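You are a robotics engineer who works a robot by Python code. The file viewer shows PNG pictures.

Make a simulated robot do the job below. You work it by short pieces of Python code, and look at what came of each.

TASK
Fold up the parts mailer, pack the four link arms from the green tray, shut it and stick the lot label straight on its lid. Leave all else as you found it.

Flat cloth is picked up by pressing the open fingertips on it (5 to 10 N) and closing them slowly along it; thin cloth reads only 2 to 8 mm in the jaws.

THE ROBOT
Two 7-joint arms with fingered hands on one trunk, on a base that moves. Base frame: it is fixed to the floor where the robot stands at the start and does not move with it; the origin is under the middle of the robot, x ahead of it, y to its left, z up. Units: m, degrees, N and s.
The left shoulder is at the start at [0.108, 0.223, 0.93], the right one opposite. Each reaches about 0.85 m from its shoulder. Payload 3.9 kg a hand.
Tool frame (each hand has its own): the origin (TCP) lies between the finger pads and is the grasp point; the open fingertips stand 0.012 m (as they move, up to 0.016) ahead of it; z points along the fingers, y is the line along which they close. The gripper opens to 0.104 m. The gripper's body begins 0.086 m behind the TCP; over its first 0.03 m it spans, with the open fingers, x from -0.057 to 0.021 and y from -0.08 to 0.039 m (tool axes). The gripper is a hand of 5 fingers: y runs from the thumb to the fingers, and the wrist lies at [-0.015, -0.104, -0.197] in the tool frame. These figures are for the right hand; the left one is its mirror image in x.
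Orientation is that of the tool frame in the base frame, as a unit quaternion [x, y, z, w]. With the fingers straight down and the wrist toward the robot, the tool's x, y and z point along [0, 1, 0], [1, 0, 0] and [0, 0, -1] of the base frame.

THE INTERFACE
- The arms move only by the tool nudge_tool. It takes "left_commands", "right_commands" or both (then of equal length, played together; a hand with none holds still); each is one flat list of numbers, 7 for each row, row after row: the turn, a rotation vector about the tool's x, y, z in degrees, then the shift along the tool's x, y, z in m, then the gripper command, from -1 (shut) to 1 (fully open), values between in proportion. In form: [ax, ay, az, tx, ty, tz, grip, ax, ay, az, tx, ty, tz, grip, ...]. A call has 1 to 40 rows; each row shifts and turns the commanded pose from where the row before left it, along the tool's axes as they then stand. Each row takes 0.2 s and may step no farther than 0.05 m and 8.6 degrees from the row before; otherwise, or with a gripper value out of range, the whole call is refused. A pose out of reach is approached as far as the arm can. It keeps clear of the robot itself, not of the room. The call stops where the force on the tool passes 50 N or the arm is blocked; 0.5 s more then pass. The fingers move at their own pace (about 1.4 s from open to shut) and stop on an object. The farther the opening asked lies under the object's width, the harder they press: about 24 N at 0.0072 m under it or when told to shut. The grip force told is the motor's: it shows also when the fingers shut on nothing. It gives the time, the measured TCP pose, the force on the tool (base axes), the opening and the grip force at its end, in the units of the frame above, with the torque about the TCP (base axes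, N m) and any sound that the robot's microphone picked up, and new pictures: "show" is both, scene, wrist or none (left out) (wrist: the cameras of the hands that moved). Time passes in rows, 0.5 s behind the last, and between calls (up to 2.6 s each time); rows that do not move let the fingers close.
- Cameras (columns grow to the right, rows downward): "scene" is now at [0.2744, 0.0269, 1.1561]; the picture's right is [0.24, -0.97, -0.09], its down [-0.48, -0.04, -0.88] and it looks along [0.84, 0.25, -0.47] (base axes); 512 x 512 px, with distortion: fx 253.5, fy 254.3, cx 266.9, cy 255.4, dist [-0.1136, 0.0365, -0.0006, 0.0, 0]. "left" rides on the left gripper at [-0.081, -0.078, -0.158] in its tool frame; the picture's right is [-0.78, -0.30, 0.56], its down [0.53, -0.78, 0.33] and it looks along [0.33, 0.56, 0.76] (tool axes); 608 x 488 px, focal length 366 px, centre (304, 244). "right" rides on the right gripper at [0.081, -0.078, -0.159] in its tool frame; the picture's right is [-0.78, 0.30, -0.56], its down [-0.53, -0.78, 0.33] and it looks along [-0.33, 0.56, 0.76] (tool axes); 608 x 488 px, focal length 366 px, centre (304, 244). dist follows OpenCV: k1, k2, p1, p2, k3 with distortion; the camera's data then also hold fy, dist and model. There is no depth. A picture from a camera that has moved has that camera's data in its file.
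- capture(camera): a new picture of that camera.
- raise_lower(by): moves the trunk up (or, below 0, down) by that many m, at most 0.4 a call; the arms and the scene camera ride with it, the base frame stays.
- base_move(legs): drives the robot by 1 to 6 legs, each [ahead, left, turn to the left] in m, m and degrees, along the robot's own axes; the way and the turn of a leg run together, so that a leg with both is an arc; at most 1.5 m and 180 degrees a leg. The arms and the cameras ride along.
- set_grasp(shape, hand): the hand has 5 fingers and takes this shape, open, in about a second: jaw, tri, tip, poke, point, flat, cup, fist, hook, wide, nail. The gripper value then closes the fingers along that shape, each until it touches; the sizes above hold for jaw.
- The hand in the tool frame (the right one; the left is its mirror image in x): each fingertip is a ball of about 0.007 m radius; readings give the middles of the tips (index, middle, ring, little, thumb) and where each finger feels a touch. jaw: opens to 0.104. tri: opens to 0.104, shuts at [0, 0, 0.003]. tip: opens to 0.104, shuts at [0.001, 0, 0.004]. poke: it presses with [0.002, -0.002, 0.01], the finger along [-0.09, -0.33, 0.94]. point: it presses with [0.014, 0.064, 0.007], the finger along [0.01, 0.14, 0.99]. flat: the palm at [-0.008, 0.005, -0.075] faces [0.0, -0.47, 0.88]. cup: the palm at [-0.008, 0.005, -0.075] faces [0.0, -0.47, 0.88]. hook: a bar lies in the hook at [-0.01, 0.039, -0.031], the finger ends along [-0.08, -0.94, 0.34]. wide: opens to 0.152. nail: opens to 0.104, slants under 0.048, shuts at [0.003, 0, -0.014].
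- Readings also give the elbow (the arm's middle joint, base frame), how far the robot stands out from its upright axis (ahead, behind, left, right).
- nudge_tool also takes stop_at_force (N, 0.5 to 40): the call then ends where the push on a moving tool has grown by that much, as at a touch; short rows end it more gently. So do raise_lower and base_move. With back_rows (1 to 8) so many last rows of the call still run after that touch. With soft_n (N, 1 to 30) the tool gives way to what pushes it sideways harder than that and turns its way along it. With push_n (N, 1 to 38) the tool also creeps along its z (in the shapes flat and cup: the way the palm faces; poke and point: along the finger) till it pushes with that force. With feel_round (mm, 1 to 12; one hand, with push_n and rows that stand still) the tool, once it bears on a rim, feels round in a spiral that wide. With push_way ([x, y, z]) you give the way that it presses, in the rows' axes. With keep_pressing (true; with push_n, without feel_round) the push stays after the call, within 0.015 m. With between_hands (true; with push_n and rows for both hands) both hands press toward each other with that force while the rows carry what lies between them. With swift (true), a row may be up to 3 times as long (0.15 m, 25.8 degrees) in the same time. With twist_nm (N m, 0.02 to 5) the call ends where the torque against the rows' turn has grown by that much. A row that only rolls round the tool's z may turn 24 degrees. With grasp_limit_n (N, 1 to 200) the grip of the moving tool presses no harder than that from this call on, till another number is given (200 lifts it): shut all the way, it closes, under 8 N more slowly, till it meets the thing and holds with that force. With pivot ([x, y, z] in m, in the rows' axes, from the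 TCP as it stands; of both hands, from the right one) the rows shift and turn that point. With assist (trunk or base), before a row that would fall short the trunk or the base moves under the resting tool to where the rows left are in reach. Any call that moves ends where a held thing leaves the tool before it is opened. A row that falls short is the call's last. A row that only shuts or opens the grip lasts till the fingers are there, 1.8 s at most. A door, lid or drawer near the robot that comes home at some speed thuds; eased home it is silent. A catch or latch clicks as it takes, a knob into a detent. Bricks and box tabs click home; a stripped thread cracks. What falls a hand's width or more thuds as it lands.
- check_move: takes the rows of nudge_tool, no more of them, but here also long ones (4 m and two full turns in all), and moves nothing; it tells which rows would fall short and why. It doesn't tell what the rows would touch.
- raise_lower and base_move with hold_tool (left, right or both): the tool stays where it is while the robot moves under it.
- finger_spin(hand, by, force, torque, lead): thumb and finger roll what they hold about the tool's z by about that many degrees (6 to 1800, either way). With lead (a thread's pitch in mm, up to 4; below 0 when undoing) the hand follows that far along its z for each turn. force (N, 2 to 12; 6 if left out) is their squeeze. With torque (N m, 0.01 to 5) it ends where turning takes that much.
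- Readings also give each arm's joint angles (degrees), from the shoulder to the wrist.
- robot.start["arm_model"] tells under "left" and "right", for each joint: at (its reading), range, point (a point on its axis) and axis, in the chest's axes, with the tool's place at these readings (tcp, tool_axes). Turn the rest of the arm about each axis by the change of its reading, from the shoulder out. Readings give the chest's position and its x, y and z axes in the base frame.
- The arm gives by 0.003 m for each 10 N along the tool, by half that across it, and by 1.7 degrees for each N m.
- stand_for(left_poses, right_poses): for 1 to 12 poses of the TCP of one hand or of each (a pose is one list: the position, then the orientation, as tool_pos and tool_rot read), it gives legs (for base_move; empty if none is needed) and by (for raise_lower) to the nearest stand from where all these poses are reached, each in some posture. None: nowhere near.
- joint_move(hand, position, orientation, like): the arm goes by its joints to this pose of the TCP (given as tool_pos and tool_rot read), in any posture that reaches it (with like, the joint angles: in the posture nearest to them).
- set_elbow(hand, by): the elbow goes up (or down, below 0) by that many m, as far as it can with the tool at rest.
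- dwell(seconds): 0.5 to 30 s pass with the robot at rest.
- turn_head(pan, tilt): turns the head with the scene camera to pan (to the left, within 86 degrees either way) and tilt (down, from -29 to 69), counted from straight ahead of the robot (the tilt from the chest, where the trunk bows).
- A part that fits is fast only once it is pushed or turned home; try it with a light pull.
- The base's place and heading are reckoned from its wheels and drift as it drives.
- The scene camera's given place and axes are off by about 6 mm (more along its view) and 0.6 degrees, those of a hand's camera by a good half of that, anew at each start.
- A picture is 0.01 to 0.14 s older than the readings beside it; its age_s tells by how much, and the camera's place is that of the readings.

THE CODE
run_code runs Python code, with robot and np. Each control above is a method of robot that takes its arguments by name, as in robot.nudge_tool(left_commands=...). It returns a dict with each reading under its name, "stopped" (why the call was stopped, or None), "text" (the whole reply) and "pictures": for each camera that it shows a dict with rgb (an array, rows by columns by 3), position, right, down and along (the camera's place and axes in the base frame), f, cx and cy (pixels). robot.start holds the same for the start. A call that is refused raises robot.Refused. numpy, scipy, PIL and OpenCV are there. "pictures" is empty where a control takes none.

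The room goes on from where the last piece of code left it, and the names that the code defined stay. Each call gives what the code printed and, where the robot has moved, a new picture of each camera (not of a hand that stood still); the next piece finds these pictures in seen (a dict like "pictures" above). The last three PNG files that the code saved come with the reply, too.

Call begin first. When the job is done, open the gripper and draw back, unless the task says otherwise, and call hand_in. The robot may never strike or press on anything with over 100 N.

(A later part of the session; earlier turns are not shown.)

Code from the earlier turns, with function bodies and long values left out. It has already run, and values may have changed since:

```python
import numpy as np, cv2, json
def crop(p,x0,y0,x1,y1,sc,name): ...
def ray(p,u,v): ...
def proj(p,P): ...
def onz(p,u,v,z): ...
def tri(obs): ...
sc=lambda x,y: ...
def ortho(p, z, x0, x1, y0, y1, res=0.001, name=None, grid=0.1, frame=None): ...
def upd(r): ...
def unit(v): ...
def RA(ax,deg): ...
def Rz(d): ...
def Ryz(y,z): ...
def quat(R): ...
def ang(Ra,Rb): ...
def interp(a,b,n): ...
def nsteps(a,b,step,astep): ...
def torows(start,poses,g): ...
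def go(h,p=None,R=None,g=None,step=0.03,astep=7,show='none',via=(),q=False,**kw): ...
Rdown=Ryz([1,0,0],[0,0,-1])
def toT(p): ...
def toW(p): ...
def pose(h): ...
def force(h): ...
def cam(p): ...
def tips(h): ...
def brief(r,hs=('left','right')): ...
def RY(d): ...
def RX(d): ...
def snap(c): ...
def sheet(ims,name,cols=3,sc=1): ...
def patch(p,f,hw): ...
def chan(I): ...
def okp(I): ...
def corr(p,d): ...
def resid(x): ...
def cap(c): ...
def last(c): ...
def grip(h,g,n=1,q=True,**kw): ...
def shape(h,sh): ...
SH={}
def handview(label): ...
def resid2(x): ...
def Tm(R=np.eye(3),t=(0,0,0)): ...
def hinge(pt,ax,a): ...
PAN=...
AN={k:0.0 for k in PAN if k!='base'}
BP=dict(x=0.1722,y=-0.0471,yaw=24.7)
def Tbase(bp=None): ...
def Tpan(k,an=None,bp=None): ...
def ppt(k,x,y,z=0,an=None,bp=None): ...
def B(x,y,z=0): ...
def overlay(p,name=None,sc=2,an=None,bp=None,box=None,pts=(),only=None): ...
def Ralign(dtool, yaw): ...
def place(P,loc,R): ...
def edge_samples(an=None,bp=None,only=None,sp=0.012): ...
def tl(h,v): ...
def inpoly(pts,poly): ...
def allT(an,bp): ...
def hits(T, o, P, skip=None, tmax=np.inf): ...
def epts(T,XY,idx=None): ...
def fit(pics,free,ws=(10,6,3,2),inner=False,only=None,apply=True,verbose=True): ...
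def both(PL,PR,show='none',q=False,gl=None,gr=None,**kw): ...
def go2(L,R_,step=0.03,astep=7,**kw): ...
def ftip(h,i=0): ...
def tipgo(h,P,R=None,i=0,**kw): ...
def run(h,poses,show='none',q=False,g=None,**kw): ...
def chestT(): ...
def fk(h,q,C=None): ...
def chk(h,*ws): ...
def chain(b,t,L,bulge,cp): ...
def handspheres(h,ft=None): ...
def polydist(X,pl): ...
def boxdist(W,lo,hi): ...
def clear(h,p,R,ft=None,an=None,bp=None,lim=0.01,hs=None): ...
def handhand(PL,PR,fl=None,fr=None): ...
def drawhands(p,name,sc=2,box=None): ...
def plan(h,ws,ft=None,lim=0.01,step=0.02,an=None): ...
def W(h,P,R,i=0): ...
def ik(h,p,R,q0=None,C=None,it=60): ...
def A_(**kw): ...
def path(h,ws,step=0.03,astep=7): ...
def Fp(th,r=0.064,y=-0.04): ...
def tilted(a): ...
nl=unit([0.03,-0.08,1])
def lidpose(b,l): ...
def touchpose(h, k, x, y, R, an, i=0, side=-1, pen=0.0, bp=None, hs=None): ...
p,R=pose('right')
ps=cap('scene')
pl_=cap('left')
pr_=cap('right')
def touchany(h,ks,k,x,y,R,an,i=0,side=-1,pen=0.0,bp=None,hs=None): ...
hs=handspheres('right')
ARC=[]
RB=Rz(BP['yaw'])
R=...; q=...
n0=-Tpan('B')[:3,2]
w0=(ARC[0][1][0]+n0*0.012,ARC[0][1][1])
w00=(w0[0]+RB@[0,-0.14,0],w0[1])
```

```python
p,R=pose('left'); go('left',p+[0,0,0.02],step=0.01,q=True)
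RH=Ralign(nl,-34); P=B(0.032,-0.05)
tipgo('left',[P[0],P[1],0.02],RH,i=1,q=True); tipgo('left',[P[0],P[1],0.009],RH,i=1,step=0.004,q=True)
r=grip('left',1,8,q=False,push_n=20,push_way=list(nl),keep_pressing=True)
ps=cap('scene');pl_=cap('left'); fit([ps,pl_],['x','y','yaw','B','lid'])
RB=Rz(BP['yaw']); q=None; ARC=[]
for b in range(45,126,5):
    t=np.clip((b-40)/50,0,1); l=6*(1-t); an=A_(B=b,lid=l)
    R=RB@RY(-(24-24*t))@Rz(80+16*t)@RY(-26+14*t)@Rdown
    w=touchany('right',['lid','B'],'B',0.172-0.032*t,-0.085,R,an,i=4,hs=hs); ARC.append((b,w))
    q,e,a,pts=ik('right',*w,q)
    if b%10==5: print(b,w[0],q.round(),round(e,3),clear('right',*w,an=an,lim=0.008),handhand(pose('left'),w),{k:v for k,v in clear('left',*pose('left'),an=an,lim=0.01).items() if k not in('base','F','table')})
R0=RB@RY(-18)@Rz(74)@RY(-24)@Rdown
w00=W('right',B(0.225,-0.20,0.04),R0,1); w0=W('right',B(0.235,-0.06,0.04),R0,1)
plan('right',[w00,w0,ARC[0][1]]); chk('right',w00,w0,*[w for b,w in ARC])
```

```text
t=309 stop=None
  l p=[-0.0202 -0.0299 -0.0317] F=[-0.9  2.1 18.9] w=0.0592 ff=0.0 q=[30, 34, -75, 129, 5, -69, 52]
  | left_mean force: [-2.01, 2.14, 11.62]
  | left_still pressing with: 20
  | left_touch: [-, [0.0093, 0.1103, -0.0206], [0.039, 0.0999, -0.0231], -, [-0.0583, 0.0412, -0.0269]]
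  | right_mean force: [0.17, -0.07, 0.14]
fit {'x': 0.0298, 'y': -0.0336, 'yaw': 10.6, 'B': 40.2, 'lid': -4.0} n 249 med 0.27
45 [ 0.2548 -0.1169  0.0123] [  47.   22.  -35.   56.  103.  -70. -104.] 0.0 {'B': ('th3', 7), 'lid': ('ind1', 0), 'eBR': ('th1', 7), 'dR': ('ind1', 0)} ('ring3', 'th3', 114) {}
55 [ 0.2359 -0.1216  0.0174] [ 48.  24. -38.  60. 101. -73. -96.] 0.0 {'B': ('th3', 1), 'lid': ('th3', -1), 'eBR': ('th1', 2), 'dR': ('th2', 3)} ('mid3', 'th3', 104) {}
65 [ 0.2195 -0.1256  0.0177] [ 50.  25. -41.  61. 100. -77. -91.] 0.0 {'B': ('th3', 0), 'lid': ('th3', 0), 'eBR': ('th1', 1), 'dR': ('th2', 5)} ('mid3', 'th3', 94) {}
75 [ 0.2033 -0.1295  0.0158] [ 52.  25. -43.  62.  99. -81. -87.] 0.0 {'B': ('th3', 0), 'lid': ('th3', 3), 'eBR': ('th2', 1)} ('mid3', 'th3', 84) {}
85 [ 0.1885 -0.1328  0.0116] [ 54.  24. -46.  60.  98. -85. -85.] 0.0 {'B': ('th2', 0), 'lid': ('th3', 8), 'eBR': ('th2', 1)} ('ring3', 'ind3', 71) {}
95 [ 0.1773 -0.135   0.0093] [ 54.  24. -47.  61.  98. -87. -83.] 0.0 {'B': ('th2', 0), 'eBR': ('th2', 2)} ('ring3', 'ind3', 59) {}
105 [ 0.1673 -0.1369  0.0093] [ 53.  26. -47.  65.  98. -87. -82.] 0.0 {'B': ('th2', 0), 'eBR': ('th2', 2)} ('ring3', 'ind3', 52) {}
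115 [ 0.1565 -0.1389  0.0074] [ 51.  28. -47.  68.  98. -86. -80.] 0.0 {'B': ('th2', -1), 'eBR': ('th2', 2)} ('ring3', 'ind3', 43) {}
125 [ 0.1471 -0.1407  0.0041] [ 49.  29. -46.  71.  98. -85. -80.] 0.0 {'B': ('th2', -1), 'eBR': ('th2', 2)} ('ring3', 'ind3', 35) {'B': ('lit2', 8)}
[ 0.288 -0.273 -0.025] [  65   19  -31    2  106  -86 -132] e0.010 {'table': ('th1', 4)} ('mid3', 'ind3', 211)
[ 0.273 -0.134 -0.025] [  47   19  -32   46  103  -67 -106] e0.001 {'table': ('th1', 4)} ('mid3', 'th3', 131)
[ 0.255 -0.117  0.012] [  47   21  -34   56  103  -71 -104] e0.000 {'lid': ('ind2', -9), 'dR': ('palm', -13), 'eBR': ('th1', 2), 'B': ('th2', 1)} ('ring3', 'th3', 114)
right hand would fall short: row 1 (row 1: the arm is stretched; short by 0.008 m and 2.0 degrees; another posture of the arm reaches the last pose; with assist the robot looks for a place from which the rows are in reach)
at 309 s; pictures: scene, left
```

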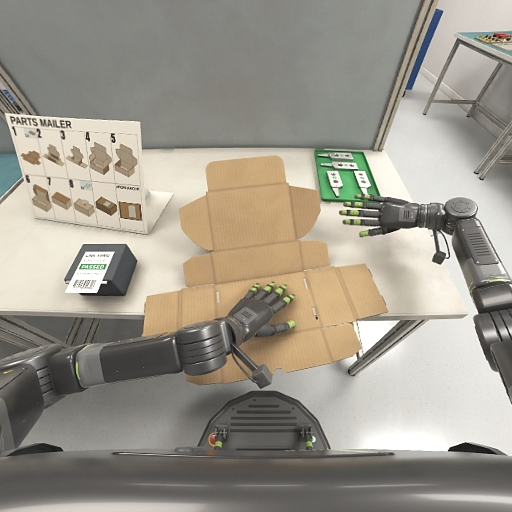

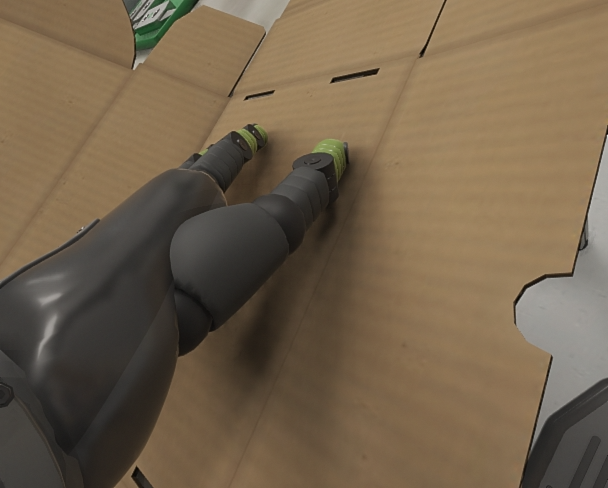

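```python
R00=RB@RY(-18)@Rz(68)@RY(-23)@Rdown
w00=W('right',B(0.222,-0.20,0.048),R00,1); w0=W('right',B(0.235,-0.06,0.048),R0,1)
plan('right',[w00,w0])
r=run('right',path('right',[w00,w0],0.015))
r=run('right',path('right',[w for b,w in ARC if b<=90],0.008,4),stop_at_force=12)
r=grip('right',1,3,q=False)
AN.update(B=90,lid=0)
ps=cap('scene');pl_=cap('left');pr_=cap('right')
fit([ps,pl_,pr_],['x','y','yaw','B','lid','dR','tuck','eBR'],ws=(14,10,6,3,2))
overlay(ps,'a.png',3,box=(130,130,430,400))
```

```text
[ 0.276 -0.272 -0.018] [  48   29  -27   37  109  -75 -112] e0.000 {} ('mid3', 'th3', 202)
[ 0.273 -0.134 -0.017] [  47   20  -33   48  104  -67 -104] e0.000 {} ('mid3', 'th3', 133)
t=313 stop=None
  r p=[ 0.2726 -0.1336 -0.0167] F=[ 0.3 -0.1 -1.1] w=0.0001 ff=0.0 q=[47, 20, -32, 49, 103, -67, -104]
  | left_still pressing with: 20
  | left_touch: [-, [0.0099, 0.1087, -0.0189], [0.0375, 0.0991, -0.0222], -, [-0.0587, 0.0413, -0.0251]]
   err mm [0.0185 0.0245 0.2391] deg 0.2
t=318 stop=None
  r p=[ 0.1833 -0.1344  0.009 ] F=[2.9 1.2 1.8] w=0.0001 ff=0.1 q=[55, 24, -46, 59, 97, -88, -84]
  | left_still pressing with: 20
  | left_touch: [-, [0.009, 0.109, -0.0194], [0.0378, 0.0995, -0.0229], -, [-0.0591, 0.0409, -0.0252]]
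  | right_touch: [-, -, -, -, [0.0491, 0.0623, -0.0491]]
   err mm [ 1.5516 -0.1865  0.3764] deg 0.5
t=320 stop=None
  r p=[ 0.1823 -0.1357  0.0074] F=[ 1.9 -0.6  0. ] w=0.0001 ff=0.0 q=[55, 24, -46, 59, 97, -88, -84]
  | left_mean force: [-0.94, 0.81, 20.03]
  | left_still pressing with: 20
  | left_touch: [-, [0.0086, 0.1095, -0.0197], [0.0372, 0.1005, -0.0239], -, [-0.0588, 0.041, -0.0257]]
  | right_mean force: [2.12, 1.14, 0.99]
  | right_touch: [-, -, -, -, [0.0462, 0.0646, -0.0465]]
fit {'x': 0.0296, 'y': -0.0336, 'yaw': 10.7, 'B': 88.0, 'lid': 0.6, 'dR': 19.8, 'tuck': 0.4, 'eBR': -0.5} n 268 med 0.26
at 320 s; pictures: scene, right, a.png
```

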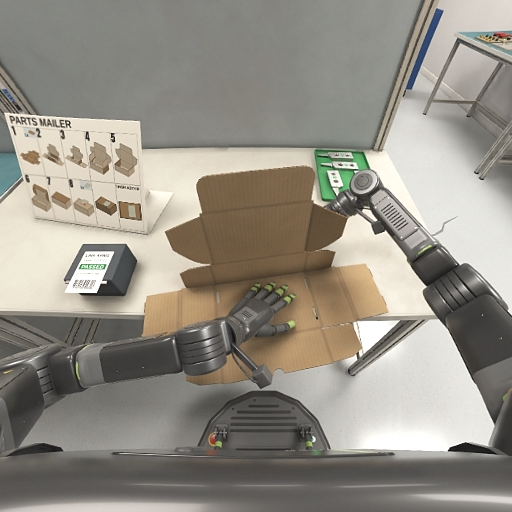

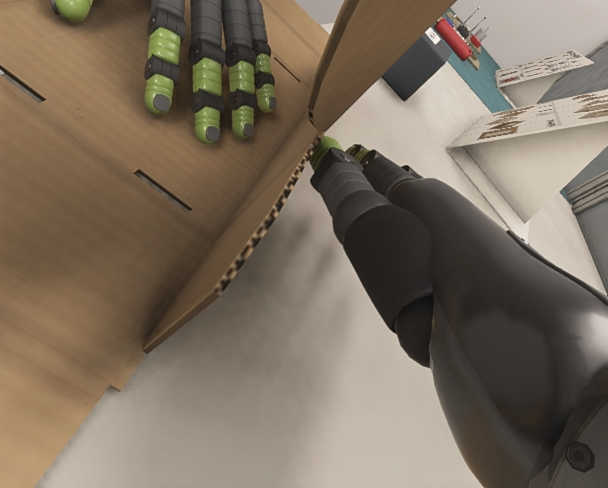

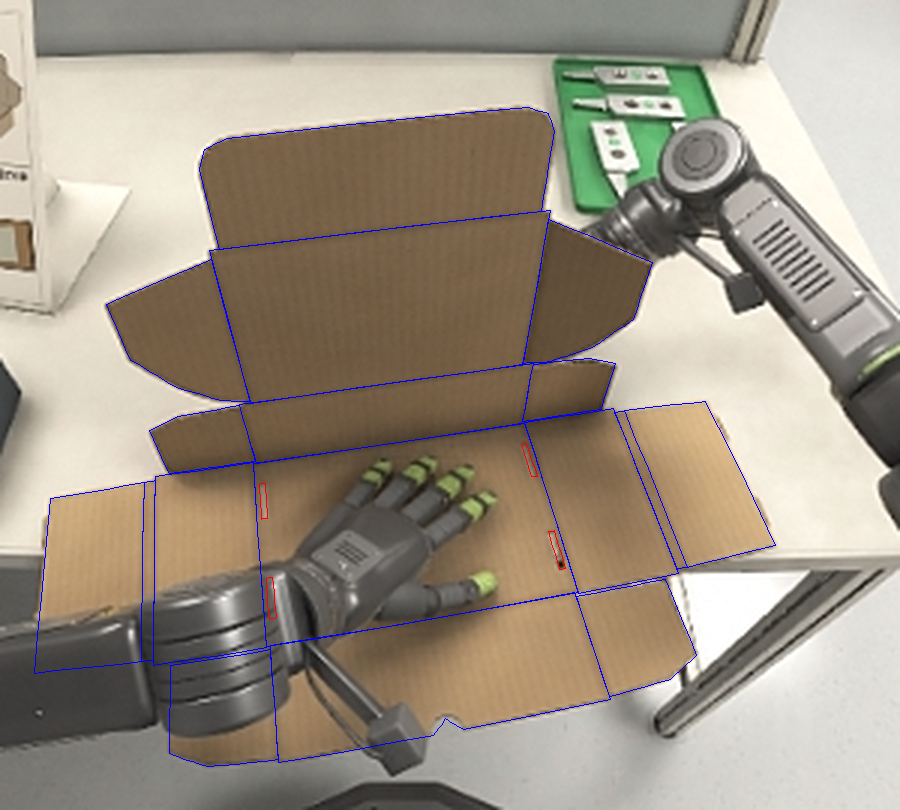

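```python
r=run('right',path('right',[w for b,w in ARC if 90<b<=120],0.006,4),stop_at_force=8)
r=grip('right',1,3,q=False)
AN.update(B=117,lid=0)
ps=cap('scene');pr_=cap('right')
fit([ps,pr_],['x','y','yaw','B','lid'],ws=(14,10,6,3,2)); I1=overlay(ps,None,2.5,box=(130,130,430,400))
r=run('right',path('right',[w for b,w in ARC[::-1] if 70<=b<120],0.008,4))
AN.update(B=88,lid=0)
ps=cap('scene');pl_=cap('left');pr_=cap('right')
fit([ps,pl_,pr_],['x','y','yaw','B','lid','dR','tuck','eBR'],ws=(14,10,6,3,2))
sheet([I1,overlay(ps,None,2.5,box=(130,130,430,400))],'a.png',2)
```

```text
t=321 stop=None
  r p=[ 0.1515 -0.1392  0.0066] F=[ 3.8  0.7 -0.8] w=0.0001 ff=0.1 q=[50, 28, -46, 71, 97, -86, -79]
  | left_still pressing with: 20
  | left_touch: [-, [0.0091, 0.1088, -0.0193], [0.0384, 0.1002, -0.0218], -, [-0.0582, 0.041, -0.0264]]
  | right_touch: [-, -, -, -, [0.039, 0.0622, -0.0402]]
   err mm [-0.6229  0.556   0.4168] deg 0.4
t=323 stop=None
  r p=[ 0.1513 -0.1388  0.0068] F=[2.6 1.9 0.8] w=0.0001 ff=0.1 q=[50, 28, -46, 71, 97, -86, -79]
  | left_mean force: [-0.58, 0.79, 19.93]
  | left_still pressing with: 20
  | left_touch: [-, [0.0087, 0.1087, -0.02], [0.0388, 0.1, -0.023], -, [-0.0588, 0.0405, -0.0264]]
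  | right_mean force: [2.57, 2.12, 0.19]
  | right_touch: [-, -, -, -, [0.0411, 0.0605, -0.039]]
fit {'x': 0.0306, 'y': -0.0324, 'yaw': 10.7, 'B': 112.7, 'lid': -0.9} n 263 med 0.28
t=326 stop=None
  r p=[ 0.213  -0.1267  0.0172] F=[ 0.  -0.7  0.5] w=0.0001 ff=0.0 q=[51, 25, -42, 62, 99, -79, -89]
  | left_still pressing with: 20
  | left_touch: [-, [0.0096, 0.1096, -0.0207], [0.0378, 0.1003, -0.0235], -, [-0.0581, 0.0415, -0.0255]]
   err mm [1.7134 0.9232 0.132 ] deg 0.5
fit {'x': 0.0296, 'y': -0.0336, 'yaw': 10.6, 'B': 72.2, 'lid': 0.4, 'dR': 18.6, 'tuck': -0.4, 'eBR': -1.2} n 285 med 0.26
at 326 s; pictures: scene, right, a.png
```

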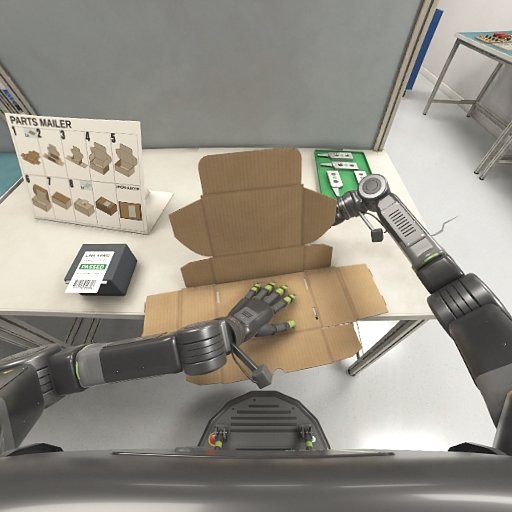

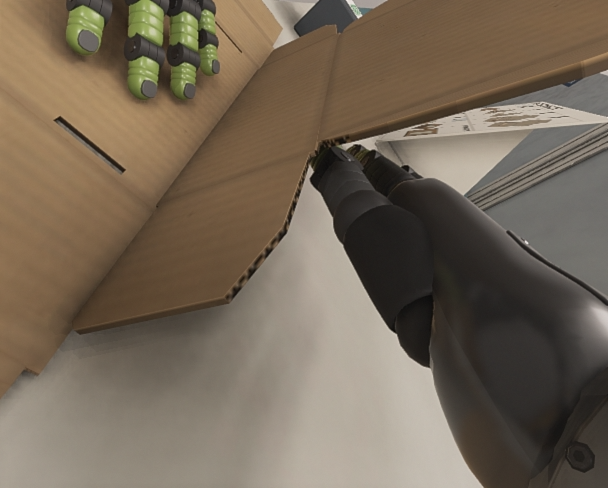

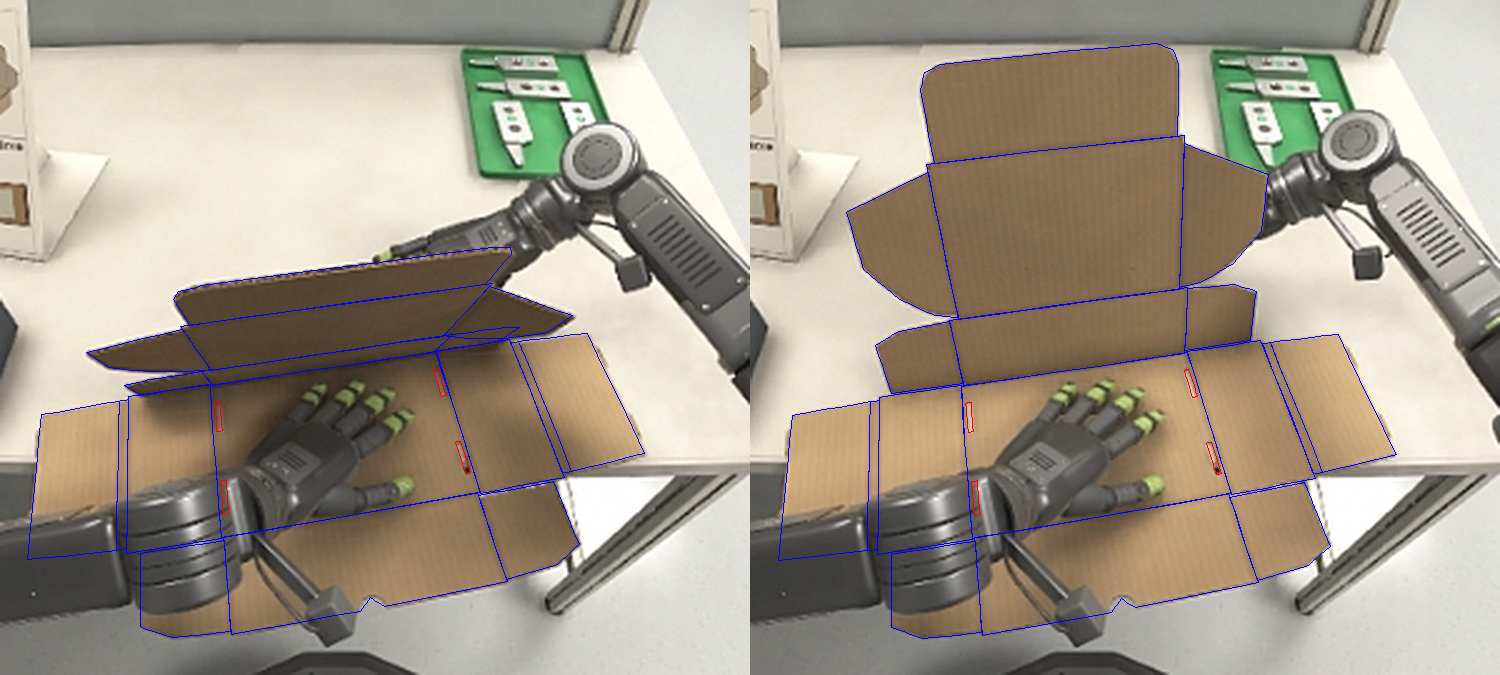

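```python
p,R=pose('left'); go('left',p+[0,0,0.02],step=0.01,q=True)
nl2=unit([0.05,-0.13,1]); RH=Ralign(nl2,-26); P=B(0.018,-0.06)
w=W('left',[P[0],P[1],0.009],RH,1); print(ik('left',*w)[:2]); chk('left',w)
for b in(125,130,135): print(b,clear('left',*w,an=A_(B=b,lid=0),lim=0.008))
tipgo('left',[P[0],P[1],0.02],RH,i=1,q=True); tipgo('left',[P[0],P[1],0.009],RH,i=1,step=0.004,q=True)
r=grip('left',1,8,q=False,push_n=18,push_way=list(nl2),keep_pressing=True); print(tips('left'))
ARC2=[];q=None
for b in range(75,146,5):
    t=np.clip((b-40)/50,0,1); an=A_(B=b,lid=0); u=np.clip((b-100)/40,0,1)
    R=RB@RY(-(24-24*t)-20*u)@Rz(80+16*t)@RY(-26+14*t)@Rdown
    w=touchany('right',['lid','B'],'B',0.172-0.032*t,-0.08,R,an,i=4,hs=hs); ARC2.append((b,w)); q,e,a,pts=ik('right',*w,q)
    if b%10==5: print(b,w[0],q.round(),round(e,3),clear('right',*w,an=an,lim=0.006),handhand(pose('left'),w))
```

```text
(array([ 26.6572,  26.1072, -75.6941, 130.636 ,  -3.1096, -81.9219,  57.2574]), np.float64(4.265677055255995e-05))
every row is in reach
125 {'base': ('mid3', -1), 'F': ('th2', 4), 'table': ('mid3', 2)}
130 {'base': ('mid3', -1), 'F': ('th2', 4), 'table': ('mid3', 2)}
135 {'base': ('mid3', -1), 'F': ('th2', 4), 'tuck': ('wrist', 5), 'table': ('mid3', 2)}
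t=331 stop=None
  l p=[-0.0404 -0.0542 -0.0372] F=[-2.1  0.8 16.3] w=0.0571 ff=0.1 q=[24, 27, -77, 129, -9, -77, 59]
  | left_mean force: [-2.07, 1.73, 11.01]
  | left_still pressing with: 18
  | left_touch: [[-0.0191, 0.0982, -0.022], [0.0107, 0.1107, -0.0234], [0.0392, 0.101, -0.0274], -, [-0.0578, 0.0436, -0.0265]]
  | right_mean force: [-0.16, 0.02, 0.07]
[[ 0.0345 -0.1106  0.0093]
 [ 0.0594 -0.0897  0.0084]
 [ 0.0624 -0.0603  0.0108]
 [ 0.051  -0.0238  0.0101]
 [-0.032  -0.1148  0.0092]]
75 [ 0.2015 -0.124   0.0149] [ 52.  25. -44.  62.  98. -80. -86.] 0.0 {'B': ('th3', -1), 'lid': ('th3', 2), 'eBR': ('th2', 1)} ('mid3', 'th2', 92)
85 [ 0.1875 -0.1272  0.0104] [ 54.  24. -46.  61.  98. -84. -84.] 0.0 {'B': ('th2', -1), 'eBR': ('th2', 2)} ('mid3', 'th3', 82)
95 [ 0.1763 -0.1295  0.008 ] [ 54.  24. -48.  61.  98. -86. -83.] 0.0 {'B': ('th2', -1), 'eBR': ('th2', 3)} ('mid3', 'th3', 73)
105 [ 0.1679 -0.1311  0.0099] [ 52.  26. -47.  67.  97. -84. -82.] 0.0 {'B': ('th2', -1), 'eBR': ('th2', 3)} ('mid3', 'th3', 65)
115 [ 0.1627 -0.132   0.0125] [ 49.  29. -46.  74.  96. -81. -82.] 0.0 {'B': ('th2', -1), 'eBR': ('th2', 3)} ('mid3', 'th3', 58)
125 [ 0.1575 -0.133   0.014 ] [ 46.  32. -45.  80.  95. -77. -83.] 0.0 {'B': ('th2', 0), 'eBR': ('th2', 4)} ('mid3', 'th3', 50)
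135 [ 0.1517 -0.1341  0.0137] [ 43.  34. -44.  86.  93. -73. -85.] 0.0 {'B': ('th2', -1), 'eBR': ('th2', 4)} ('mid3', 'th3', 41)
145 [ 0.1455 -0.1353  0.0101] [ 41.  36. -43.  89.  93. -71. -86.] 0.0 {'B': ('th2', -1), 'eBR': ('th2', 4)} ('ring3', 'ind3', 33)
at 331 s; pictures: scene, left
```

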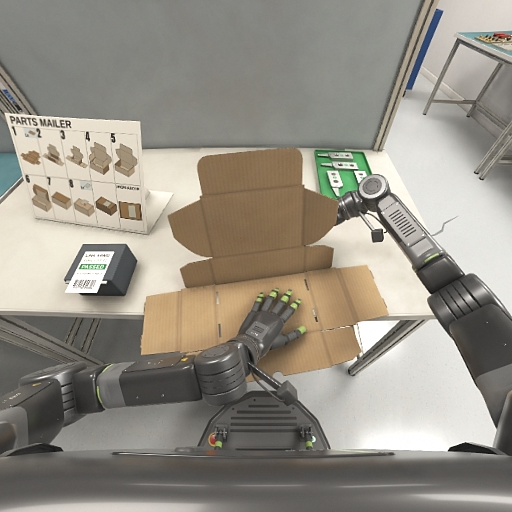

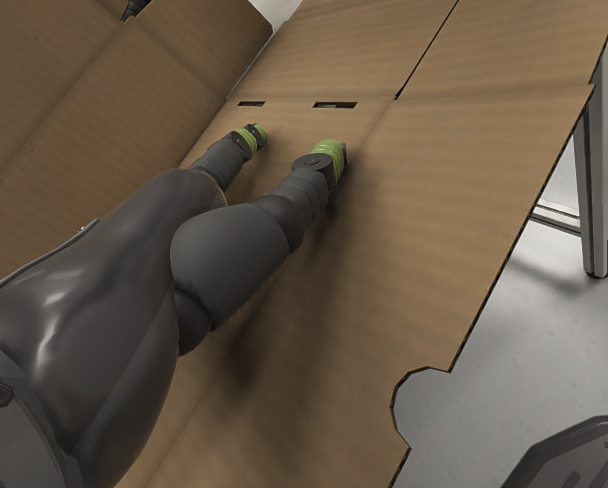

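```python
r=run('right',path('right',[w for b,w in ARC2 if b<=140],0.007,4),stop_at_force=10)
r=upd(robot.dwell(seconds=2)); brief(r)
AN.update(B=133,lid=0)
ps=cap('scene');pr_=cap('right')
fit([ps,pr_],['x','y','yaw','B','lid'],ws=(14,10,6,3,2)); I1=overlay(ps,None,2.5,box=(130,130,430,400))
r=run('right',path('right',[w for b,w in ARC2[::-1] if b<140],0.008,4))
AN.update(B=86,lid=0)
ps=cap('scene');pl_=cap('left');pr_=cap('right')
fit([ps,pl_,pr_],['x','y','yaw','B','lid','dR','tuck','eBR'],ws=(14,10,6,3,2))
sheet([I1,overlay(ps,None,2.5,box=(130,130,430,400))],'a.png',2)
```

```text
t=336 stop=None
  r p=[ 0.1499 -0.1339  0.0147] F=[5.8 1.4 1.3] w=0.0001 ff=0.1 q=[41, 36, -42, 89, 92, -72, -85]
  | left_still pressing with: 18
  | left_touch: [-, [0.0097, 0.1108, -0.0208], [0.0391, 0.1007, -0.0255], -, [-0.0597, 0.0414, -0.0265]]
  | right_touch: [-, -, -, -, [0.0451, 0.0593, -0.0381]]
   err mm [0.8538 0.6786 1.6539] deg 0.4
t=338 stop=None
  l p=[-0.0397 -0.0542 -0.0337] F=[ 0.6  1.3 18.4] w=0.0589 ff=0.1 q=[24, 27, -77, 129, -9, -77, 59]
  r p=[ 0.15   -0.1342  0.0158] F=[3.8 0.6 1.3] w=0.0001 ff=0.0 q=[41, 36, -42, 89, 92, -71, -85]
  | left_mean force: [0.36, 1.63, 19.4]
  | left_still pressing with: 18
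  | left_touch: [-, [0.0093, 0.1092, -0.0187], [0.0383, 0.0986, -0.0223], -, [-0.0583, 0.041, -0.0259]]
  | right_mean force: [3.43, 1.35, 1.46]
  | right_touch: [-, -, -, -, [0.046, 0.0602, -0.0383]]
fit {'x': 0.0273, 'y': -0.0322, 'yaw': 10.3, 'B': 130.7, 'lid': 6.0} n 257 med 0.57
t=341 stop=None
  r p=[ 0.2011 -0.1239  0.015 ] F=[-1.3 -0.1 -1. ] w=0.0001 ff=0.1 q=[52, 25, -44, 63, 98, -80, -86]
  | left_still pressing with: 18
  | left_touch: [-, [0.0101, 0.11, -0.0203], [0.0382, 0.0996, -0.0243], -, [-0.0567, 0.0421, -0.0258]]
   err mm [-0.3939  0.0972  0.0505] deg 0.6
fit {'x': 0.0255, 'y': -0.0323, 'yaw': 9.9, 'B': 98.6, 'lid': 0.2, 'dR': 18.7, 'tuck': -1.2, 'eBR': 0.8} n 319 med 0.49
at 341 s; pictures: scene, right, a.png
```

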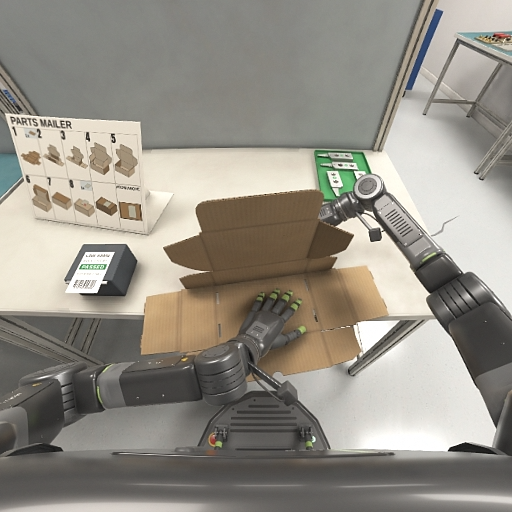

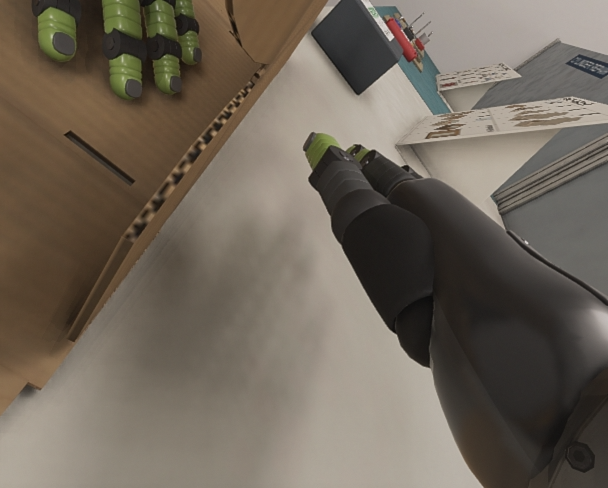

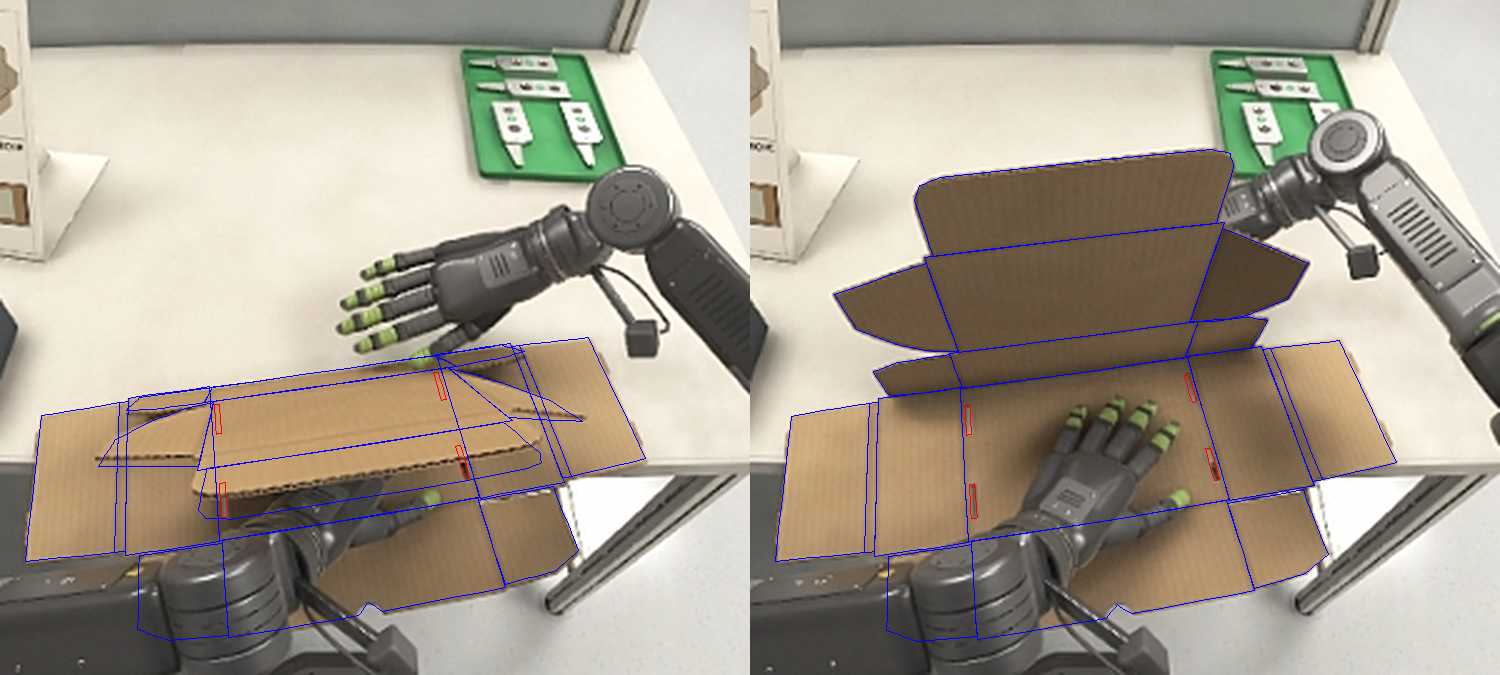

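```python
RB=Rz(BP['yaw'])
p,R=pose('right')
R1=RB@Rz(75)@RY(-15)@Rdown
R2=RB@Rz(50)@RY(-22)@Rdown
ws=[(p+RB@[0.005,-0.15,0.02],RB@Rz(80)@RY(-15)@Rdown),W('right',B(0.06,-0.26,0.14),R1,1),W('right',B(-0.02,-0.22,0.19),R1,1),W('right',B(0.01,-0.07,0.19),R2,1)]
plan('right',ws); chk('right',*ws)
PB=[];q=None
for b in range(95,44,-5):
    an=A_(B=b,lid=-4); R=RB@Rz(50-10*(95-b)/50)@RY(-22+20*(95-b)/50)@Rdown
    w=touchany('right',['lid'],'lid',0.25,-0.02,R,an,i=1,side=1,hs=hs); PB.append((b,w)); q,e,a,pts=ik('right',*w,q)
    if b%10==5: print(b,w[0],q.round(),round(e,3),clear('right',*w,an=an,lim=0.008),handhand(pose('left'),w))
```

```text
[ 0.232 -0.271  0.035] [ 58  32 -40  46 102 -89 -88] e0.000 {} ('mid3', 'ind3', 187)
[ 0.11  -0.374  0.098] [ 37  62 -28  81 117 -87 -77] e0.000 {} ('ind3', 'mid3', 217)
[ 0.024 -0.349  0.148] [ 18  82 -18 105 132 -73 -74] e0.000 {} ('ind2', 'mid3', 211)
[-0.008 -0.173  0.136] [ 16  77 -28 142  77 -34  -5] e0.000 {'dR': ('lit3', -2)} ('cam', 'th2', 135)
every row is in reach
95 [ 0.0234 -0.117   0.1185] [ 24.  55. -34. 137.  62. -50.   1.] 0.0 {'lid': ('lit3', 0)} ('palm', 'th2', 110)
85 [ 0.0507 -0.1127  0.1267] [ 33.  49. -37. 132.  62. -59.   4.] 0.0 {'lid': ('ring3', -1)} ('palm', 'th2', 124)
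75 [ 0.0778 -0.1078  0.1291] [ 39.  44. -39. 127.  61. -66.   6.] 0.0 {'lid': ('ring3', -1)} ('ind1', 'th1', 132)
65 [ 0.1038 -0.1025  0.126 ] [ 44.  40. -42. 121.  59. -71.   7.] 0.0 {'lid': ('ring3', -1)} ('lit1', 'th2', 135)
55 [ 0.1276 -0.097   0.1176] [ 48.  36. -45. 115.  58. -74.   7.] 0.0 {'lid': ('ring3', 0)} ('lit1', 'th2', 138)
45 [ 0.149  -0.0915  0.1037] [ 51.  32. -47. 108.  56. -77.   7.] 0.0 {'lid': ('ring3', -1)} ('lit2', 'th2', 139)
at 341 s; pictures: scene
```

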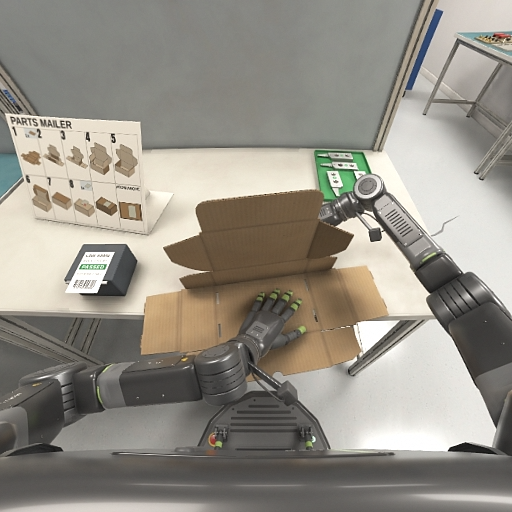

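```python
ws[-1]=W('right',B(-0.005,-0.05,0.19),RB@Rz(56)@RY(-22)@Rdown,1); plan('right',ws[-2:])
r=run('right',path('right',ws,0.025),q=True)
def meas(free,cams=('scene','left','right'),ws=(14,10,6,3,2),name='a.png',box=(130,130,430,400),**init):
    for k,v in init.items(): (AN if k in AN else BP)[k]=v
    global PIC
    PIC={c:cap(c) for c in cams}
    fit(list(PIC.values()),free,ws=ws)
    if name: overlay(PIC[cams[0]],name,3 if cams[0]=='scene' else 2,box=box if cams[0]=='scene' else None)
meas(['B'],name=None)
r=run('right',path('right',[w for b,w in PB if b>=60],0.012,4))
meas(['B','lid'],name=None,B=60)
r=run('right',path('right',[w for b,w in PB[::-1] if b>60]+ws[-1:],0.012,4))
meas(['x','y','yaw','B','lid'],B=88,lid=0)
```

```text
[ 0.024 -0.349  0.148] [ 17  81 -16 105 131 -73 -73] e0.000 {'B': ('th3', 6), 'eBR': ('th2', 0), 'lid': ('ind3', 0), 'dR': ('ind2', -10)} ('ind2', 'mid3', 211)
[-0.018 -0.161  0.136] [ 19  74 -29 141  84 -37 -15] e0.000 {'dR': ('lit3', 5)} ('cam', 'th2', 120)
fit {'B': 86.8} n 257 med 1.0
t=352 stop=None
  r p=[ 0.1167 -0.1018  0.1189] F=[-0.3  0.2 -0.7] w=0.0001 ff=0.0 q=[47, 38, -45, 118, 59, -72, 8]
  | left_still pressing with: 18
  | left_touch: [-, [0.0103, 0.1087, -0.0187], [0.0384, 0.0996, -0.0237], -, [-0.0576, 0.0432, -0.0263]]
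   err mm [ 0.6705 -2.0509 -3.5474] deg 0.6
fit {'B': 55.5, 'lid': 1.8} n 290 med 0.5
t=357 stop=None
  r p=[-0.018  -0.1626  0.1365] F=[0.5 0.2 0.7] w=0.0001 ff=0.0 q=[19, 74, -29, 141, 84, -37, -14]
  | left_still pressing with: 18
  | left_touch: [-, [0.0097, 0.1105, -0.019], [0.0381, 0.0992, -0.0235], -, [-0.057, 0.0432, -0.0269]]
   err mm [ 0.0345 -1.1743  0.3987] deg 0.1
fit {'x': 0.0257, 'y': -0.0342, 'yaw': 9.7, 'B': 63.0, 'lid': 0.6} n 338 med 0.46
at 357 s; pictures: scene, right, a.png
```

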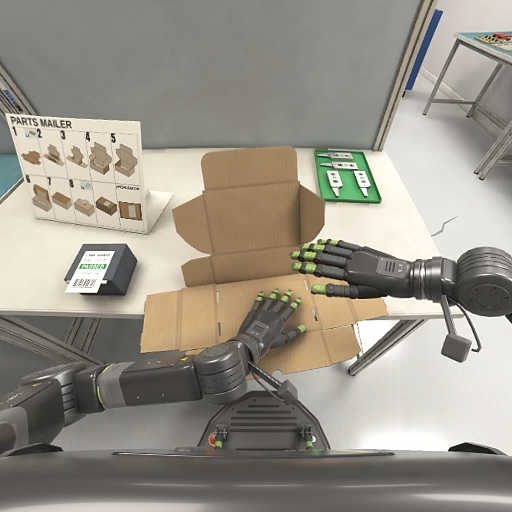

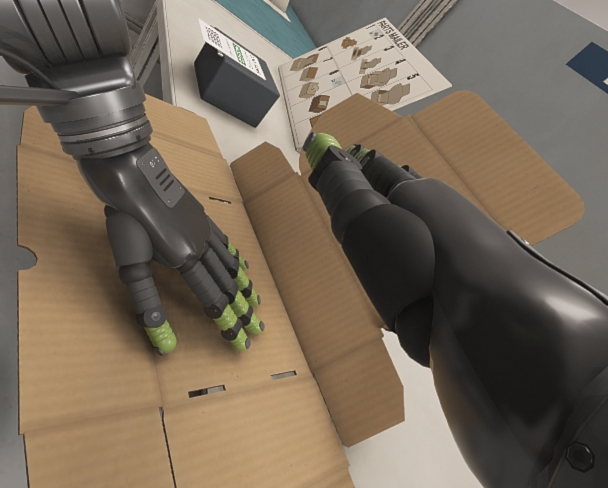

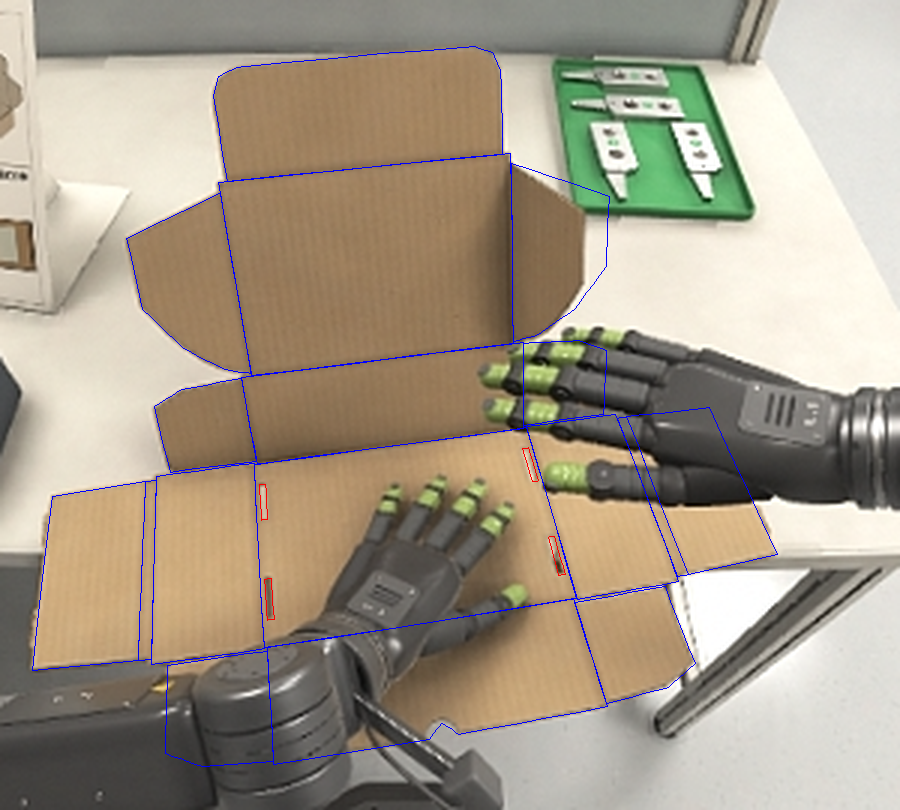

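```python
meas(['x','y','yaw','B','lid','dR','dL','tuck','eBR','eBL','F'],dR=45,name=None)
r=upd(robot.dwell(seconds=10))
meas(['x','y','yaw','B','lid','dR','dL','tuck','eBR','eBL','F'])
```

```text
fit {'x': 0.0249, 'y': -0.0342, 'yaw': 9.7, 'B': 62.4, 'lid': 0.8, 'dR': 61.0, 'dL': 0.2, 'tuck': 0.6, 'eBR': 2.6, 'eBL': -0.2, 'F': 6.9} n 363 med 0.49
fit {'x': 0.0253, 'y': -0.034, 'yaw': 9.7, 'B': 63.0, 'lid': -0.0, 'dR': 61.3, 'dL': -0.1, 'tuck': 0.8, 'eBR': 2.0, 'eBL': -0.5, 'F': 6.0} n 368 med 0.28
at 367 s; pictures: scene, a.png
```

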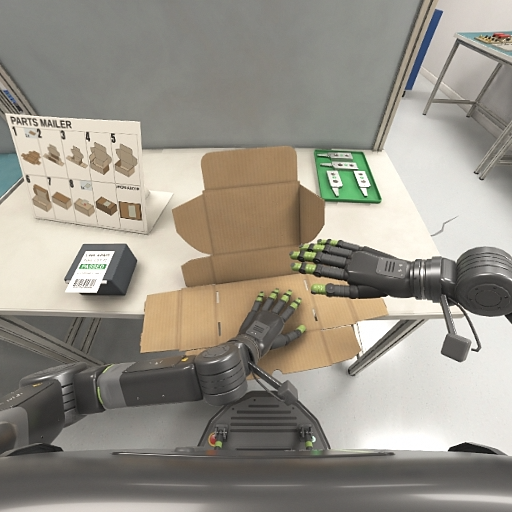

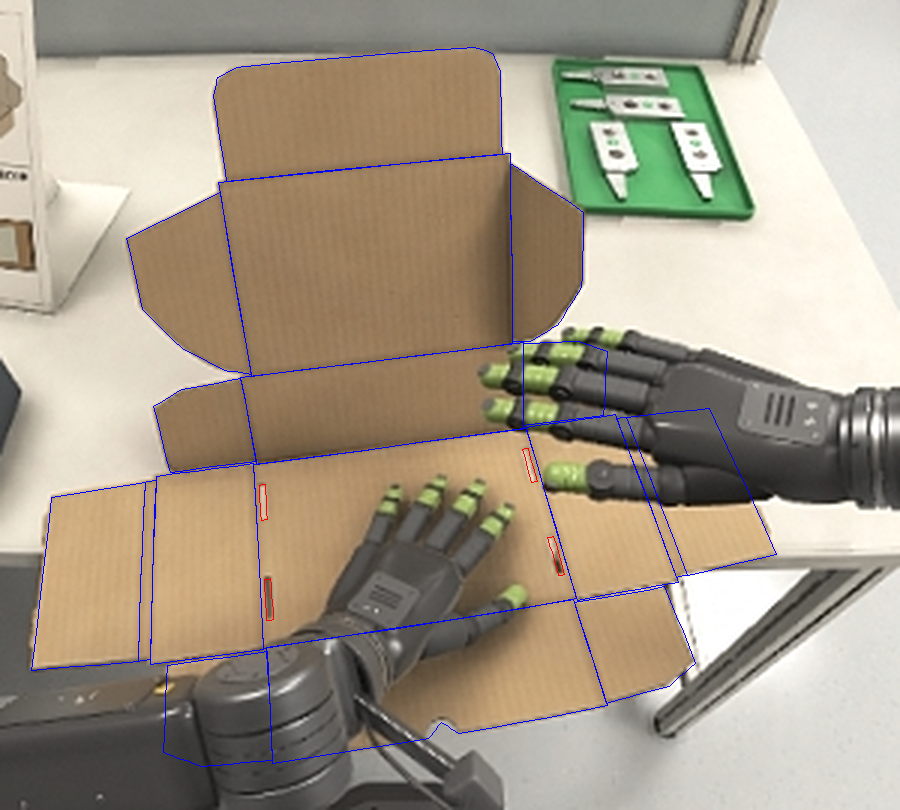

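```python
def flappose(h,k,x,y,an,back=0.0,tilt=0.0,fingers_out=True,bp=None):
    # pinch pose on side flap k: tool z toward the hinge
    T=Tpan(k,an,bp); s_=np.sign(y); z=-s_*T[:3,1]; yv=-T[:3,2] if fingers_out else T[:3,2]
    R=Ryz(yv,z); R=RA(T[:3,2],tilt)@R
    return ppt(k,x,y,-0.001,an,bp)-R[:,2]*back,R
ftj=SH['jaw',0]; hsj=handspheres('right',ftj); q=None
for tilt in(0,-20,20):
  q=None
  for d,bk in((61,0.06),(61,0),(40,0),(15,0),(-12,0),(-12,0.05)):
    an=A_(dR=d); w=flappose('right','dR',0.257,-0.158,an,bk,tilt); q,e,a,pts=ik('right',*w,q)
    print(tilt,d,w[0].round(3),q.round(),round(e,3),pts[5].round(2),clear('right',*w,an=an,hs=hsj,lim=0.015))
```

```text
0 61 [ 0.122 -0.18   0.208] [ 14.   9. -13. 143.  -5. -93. 101.] 0.003 [-0.08 -0.22  0.3 ] {}
0 61 [ 0.164 -0.144  0.184] [ 16.   5. -19. 133. -11. -86. 103.] 0.0 [-0.04 -0.18  0.27] {}
0 40 [ 0.177 -0.156  0.179] [ 16.  15.  -5. 126.  28. -74.  93.] 0.0 [ 0.   -0.27  0.26] {}
0 15 [ 0.197 -0.163  0.169] [ 22.  22.  -1. 104.  69. -68.  70.] 0.0 [ 0.08 -0.35  0.22] {}
0 -12 [ 0.219 -0.16   0.158] [ 38.  20.  -5.  68.  96. -83.  41.] 0.0 [ 0.19 -0.38  0.17] {}
0 -12 [ 0.236 -0.207  0.153] [ 43.  23.  -4.  56.  98. -88.  35.] 0.0 [ 0.21 -0.43  0.17] {}
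-20 61 [ 0.116 -0.18   0.188] [-10. -23.   0. 141.  -0. -51.  75.] 0.0 [-0.1  -0.21  0.21] {}
-20 61 [ 0.164 -0.144  0.184] [ -3. -23.  -5. 131. -10. -48.  83.] 0.0 [-0.06 -0.18  0.21] {}
-20 40 [ 0.177 -0.156  0.179] [  4.  -3.   4. 126.  28. -55.  82.] 0.0 [-0.02 -0.26  0.19] {}
-20 15 [ 0.197 -0.163  0.169] [ 13.  12.   6. 106.  72. -56.  68.] 0.0 [ 0.06 -0.34  0.16] {}
-20 -12 [ 0.219 -0.16   0.158] [ 28.  14.   3.  72. 101. -75.  47.] 0.0 [ 0.16 -0.37  0.11] {}
-20 -12 [ 0.227 -0.205  0.138] [ 31.  17.   5.  62. 104. -80.  41.] 0.0 [ 0.17 -0.42  0.1 ] {}
20 61 [ 0.134 -0.177  0.225] [  46.   31.  -32.  135.   25. -115.  121.] 0.0 [-0.03 -0.21  0.37] {}
20 61 [ 0.164 -0.144  0.184] [  44.   28.  -39.  128.   17. -107.  122.] 0.0 [-0.   -0.17  0.33] {}
20 40 [ 0.177 -0.156  0.179] [ 37.  37. -27. 121.  41. -83. 106.] 0.0 [ 0.04 -0.26  0.32] {}
20 15 [ 0.197 -0.163  0.169] [ 38.  39. -23. 101.  75. -69.  73.] 0.0 [ 0.12 -0.34  0.28] {}
20 -12 [ 0.219 -0.16   0.158] [ 50.  29. -25.  65.  99. -83.  35.] 0.0 [ 0.22 -0.37  0.23] {}
20 -12 [ 0.243 -0.202  0.169] [ 57.  29. -25.  52. 100. -88.  28.] 0.0 [ 0.25 -0.41  0.24] {}
at 367 s; pictures: none, as the robot has not moved
```

```python
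shape('right','jaw'); grip('right',-0.1)
w1=flappose('right','dR',0.257,-0.158,AN,0.05,10); w2=flappose('right','dR',0.257,-0.158,AN,0.0,10)
plan('right',[w1,w2],lim=0.015); chk('right',w1,w2)
r=run('right',path('right',[w1],0.02)); r=run('right',path('right',[w2],0.012))
pr_=cap('right'); overlay(pr_,'a.png',2)
```

```text
[ 0.133 -0.173  0.212] [  31   24  -25  139    8 -106  115] e0.010 {} ('cam', 'wrist', 194)
[ 0.163 -0.144  0.184] [  31   21  -31  131    2 -100  117] e0.000 {} ('cam', 'wrist', 175)
right hand would fall short: row 1 (row 1: joint 4 at its end (1 is at the shoulder); short by 0.089 m and 67.0 degrees; another posture of the arm reaches the last pose; with assist the robot looks for a place from which the rows are in reach)
t=373 stop=None
  r p=[ 0.054  -0.1669  0.1696] F=[ 0.2 -0.7  0.6] w=0.0472 ff=0.1 q=[4, 55, -11, 144, 40, -49, 60]
  | left_still pressing with: 18
  | left_touch: [-, [0.0102, 0.1096, -0.0202], [0.038, 0.1001, -0.023], -, [-0.056, 0.0434, -0.0271]]
  | right hand out of reach, approached as far as the arm can: row 9 (row 9: joint 4 at its end (1 is at the shoulder); short by 0.004 m and 4.0 degrees)
   err mm [-79.3841   5.8662 -42.0153] deg 66.7
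t=376 stop=None
  r p=[ 0.164  -0.1443  0.1835] F=[ 0.4 -0.6 -0.4] w=0.0472 ff=0.0 q=[25, 11, -23, 132, -4, -99, 104]
  | left_still pressing with: 18
  | left_touch: [-, [0.0098, 0.1079, -0.019], [0.0375, 0.0986, -0.0226], -, [-0.056, 0.044, -0.027]]
   err mm [ 0.5808 -0.6657 -0.7676] deg 0.3
at 376 s; pictures: scene, right, a.png
```

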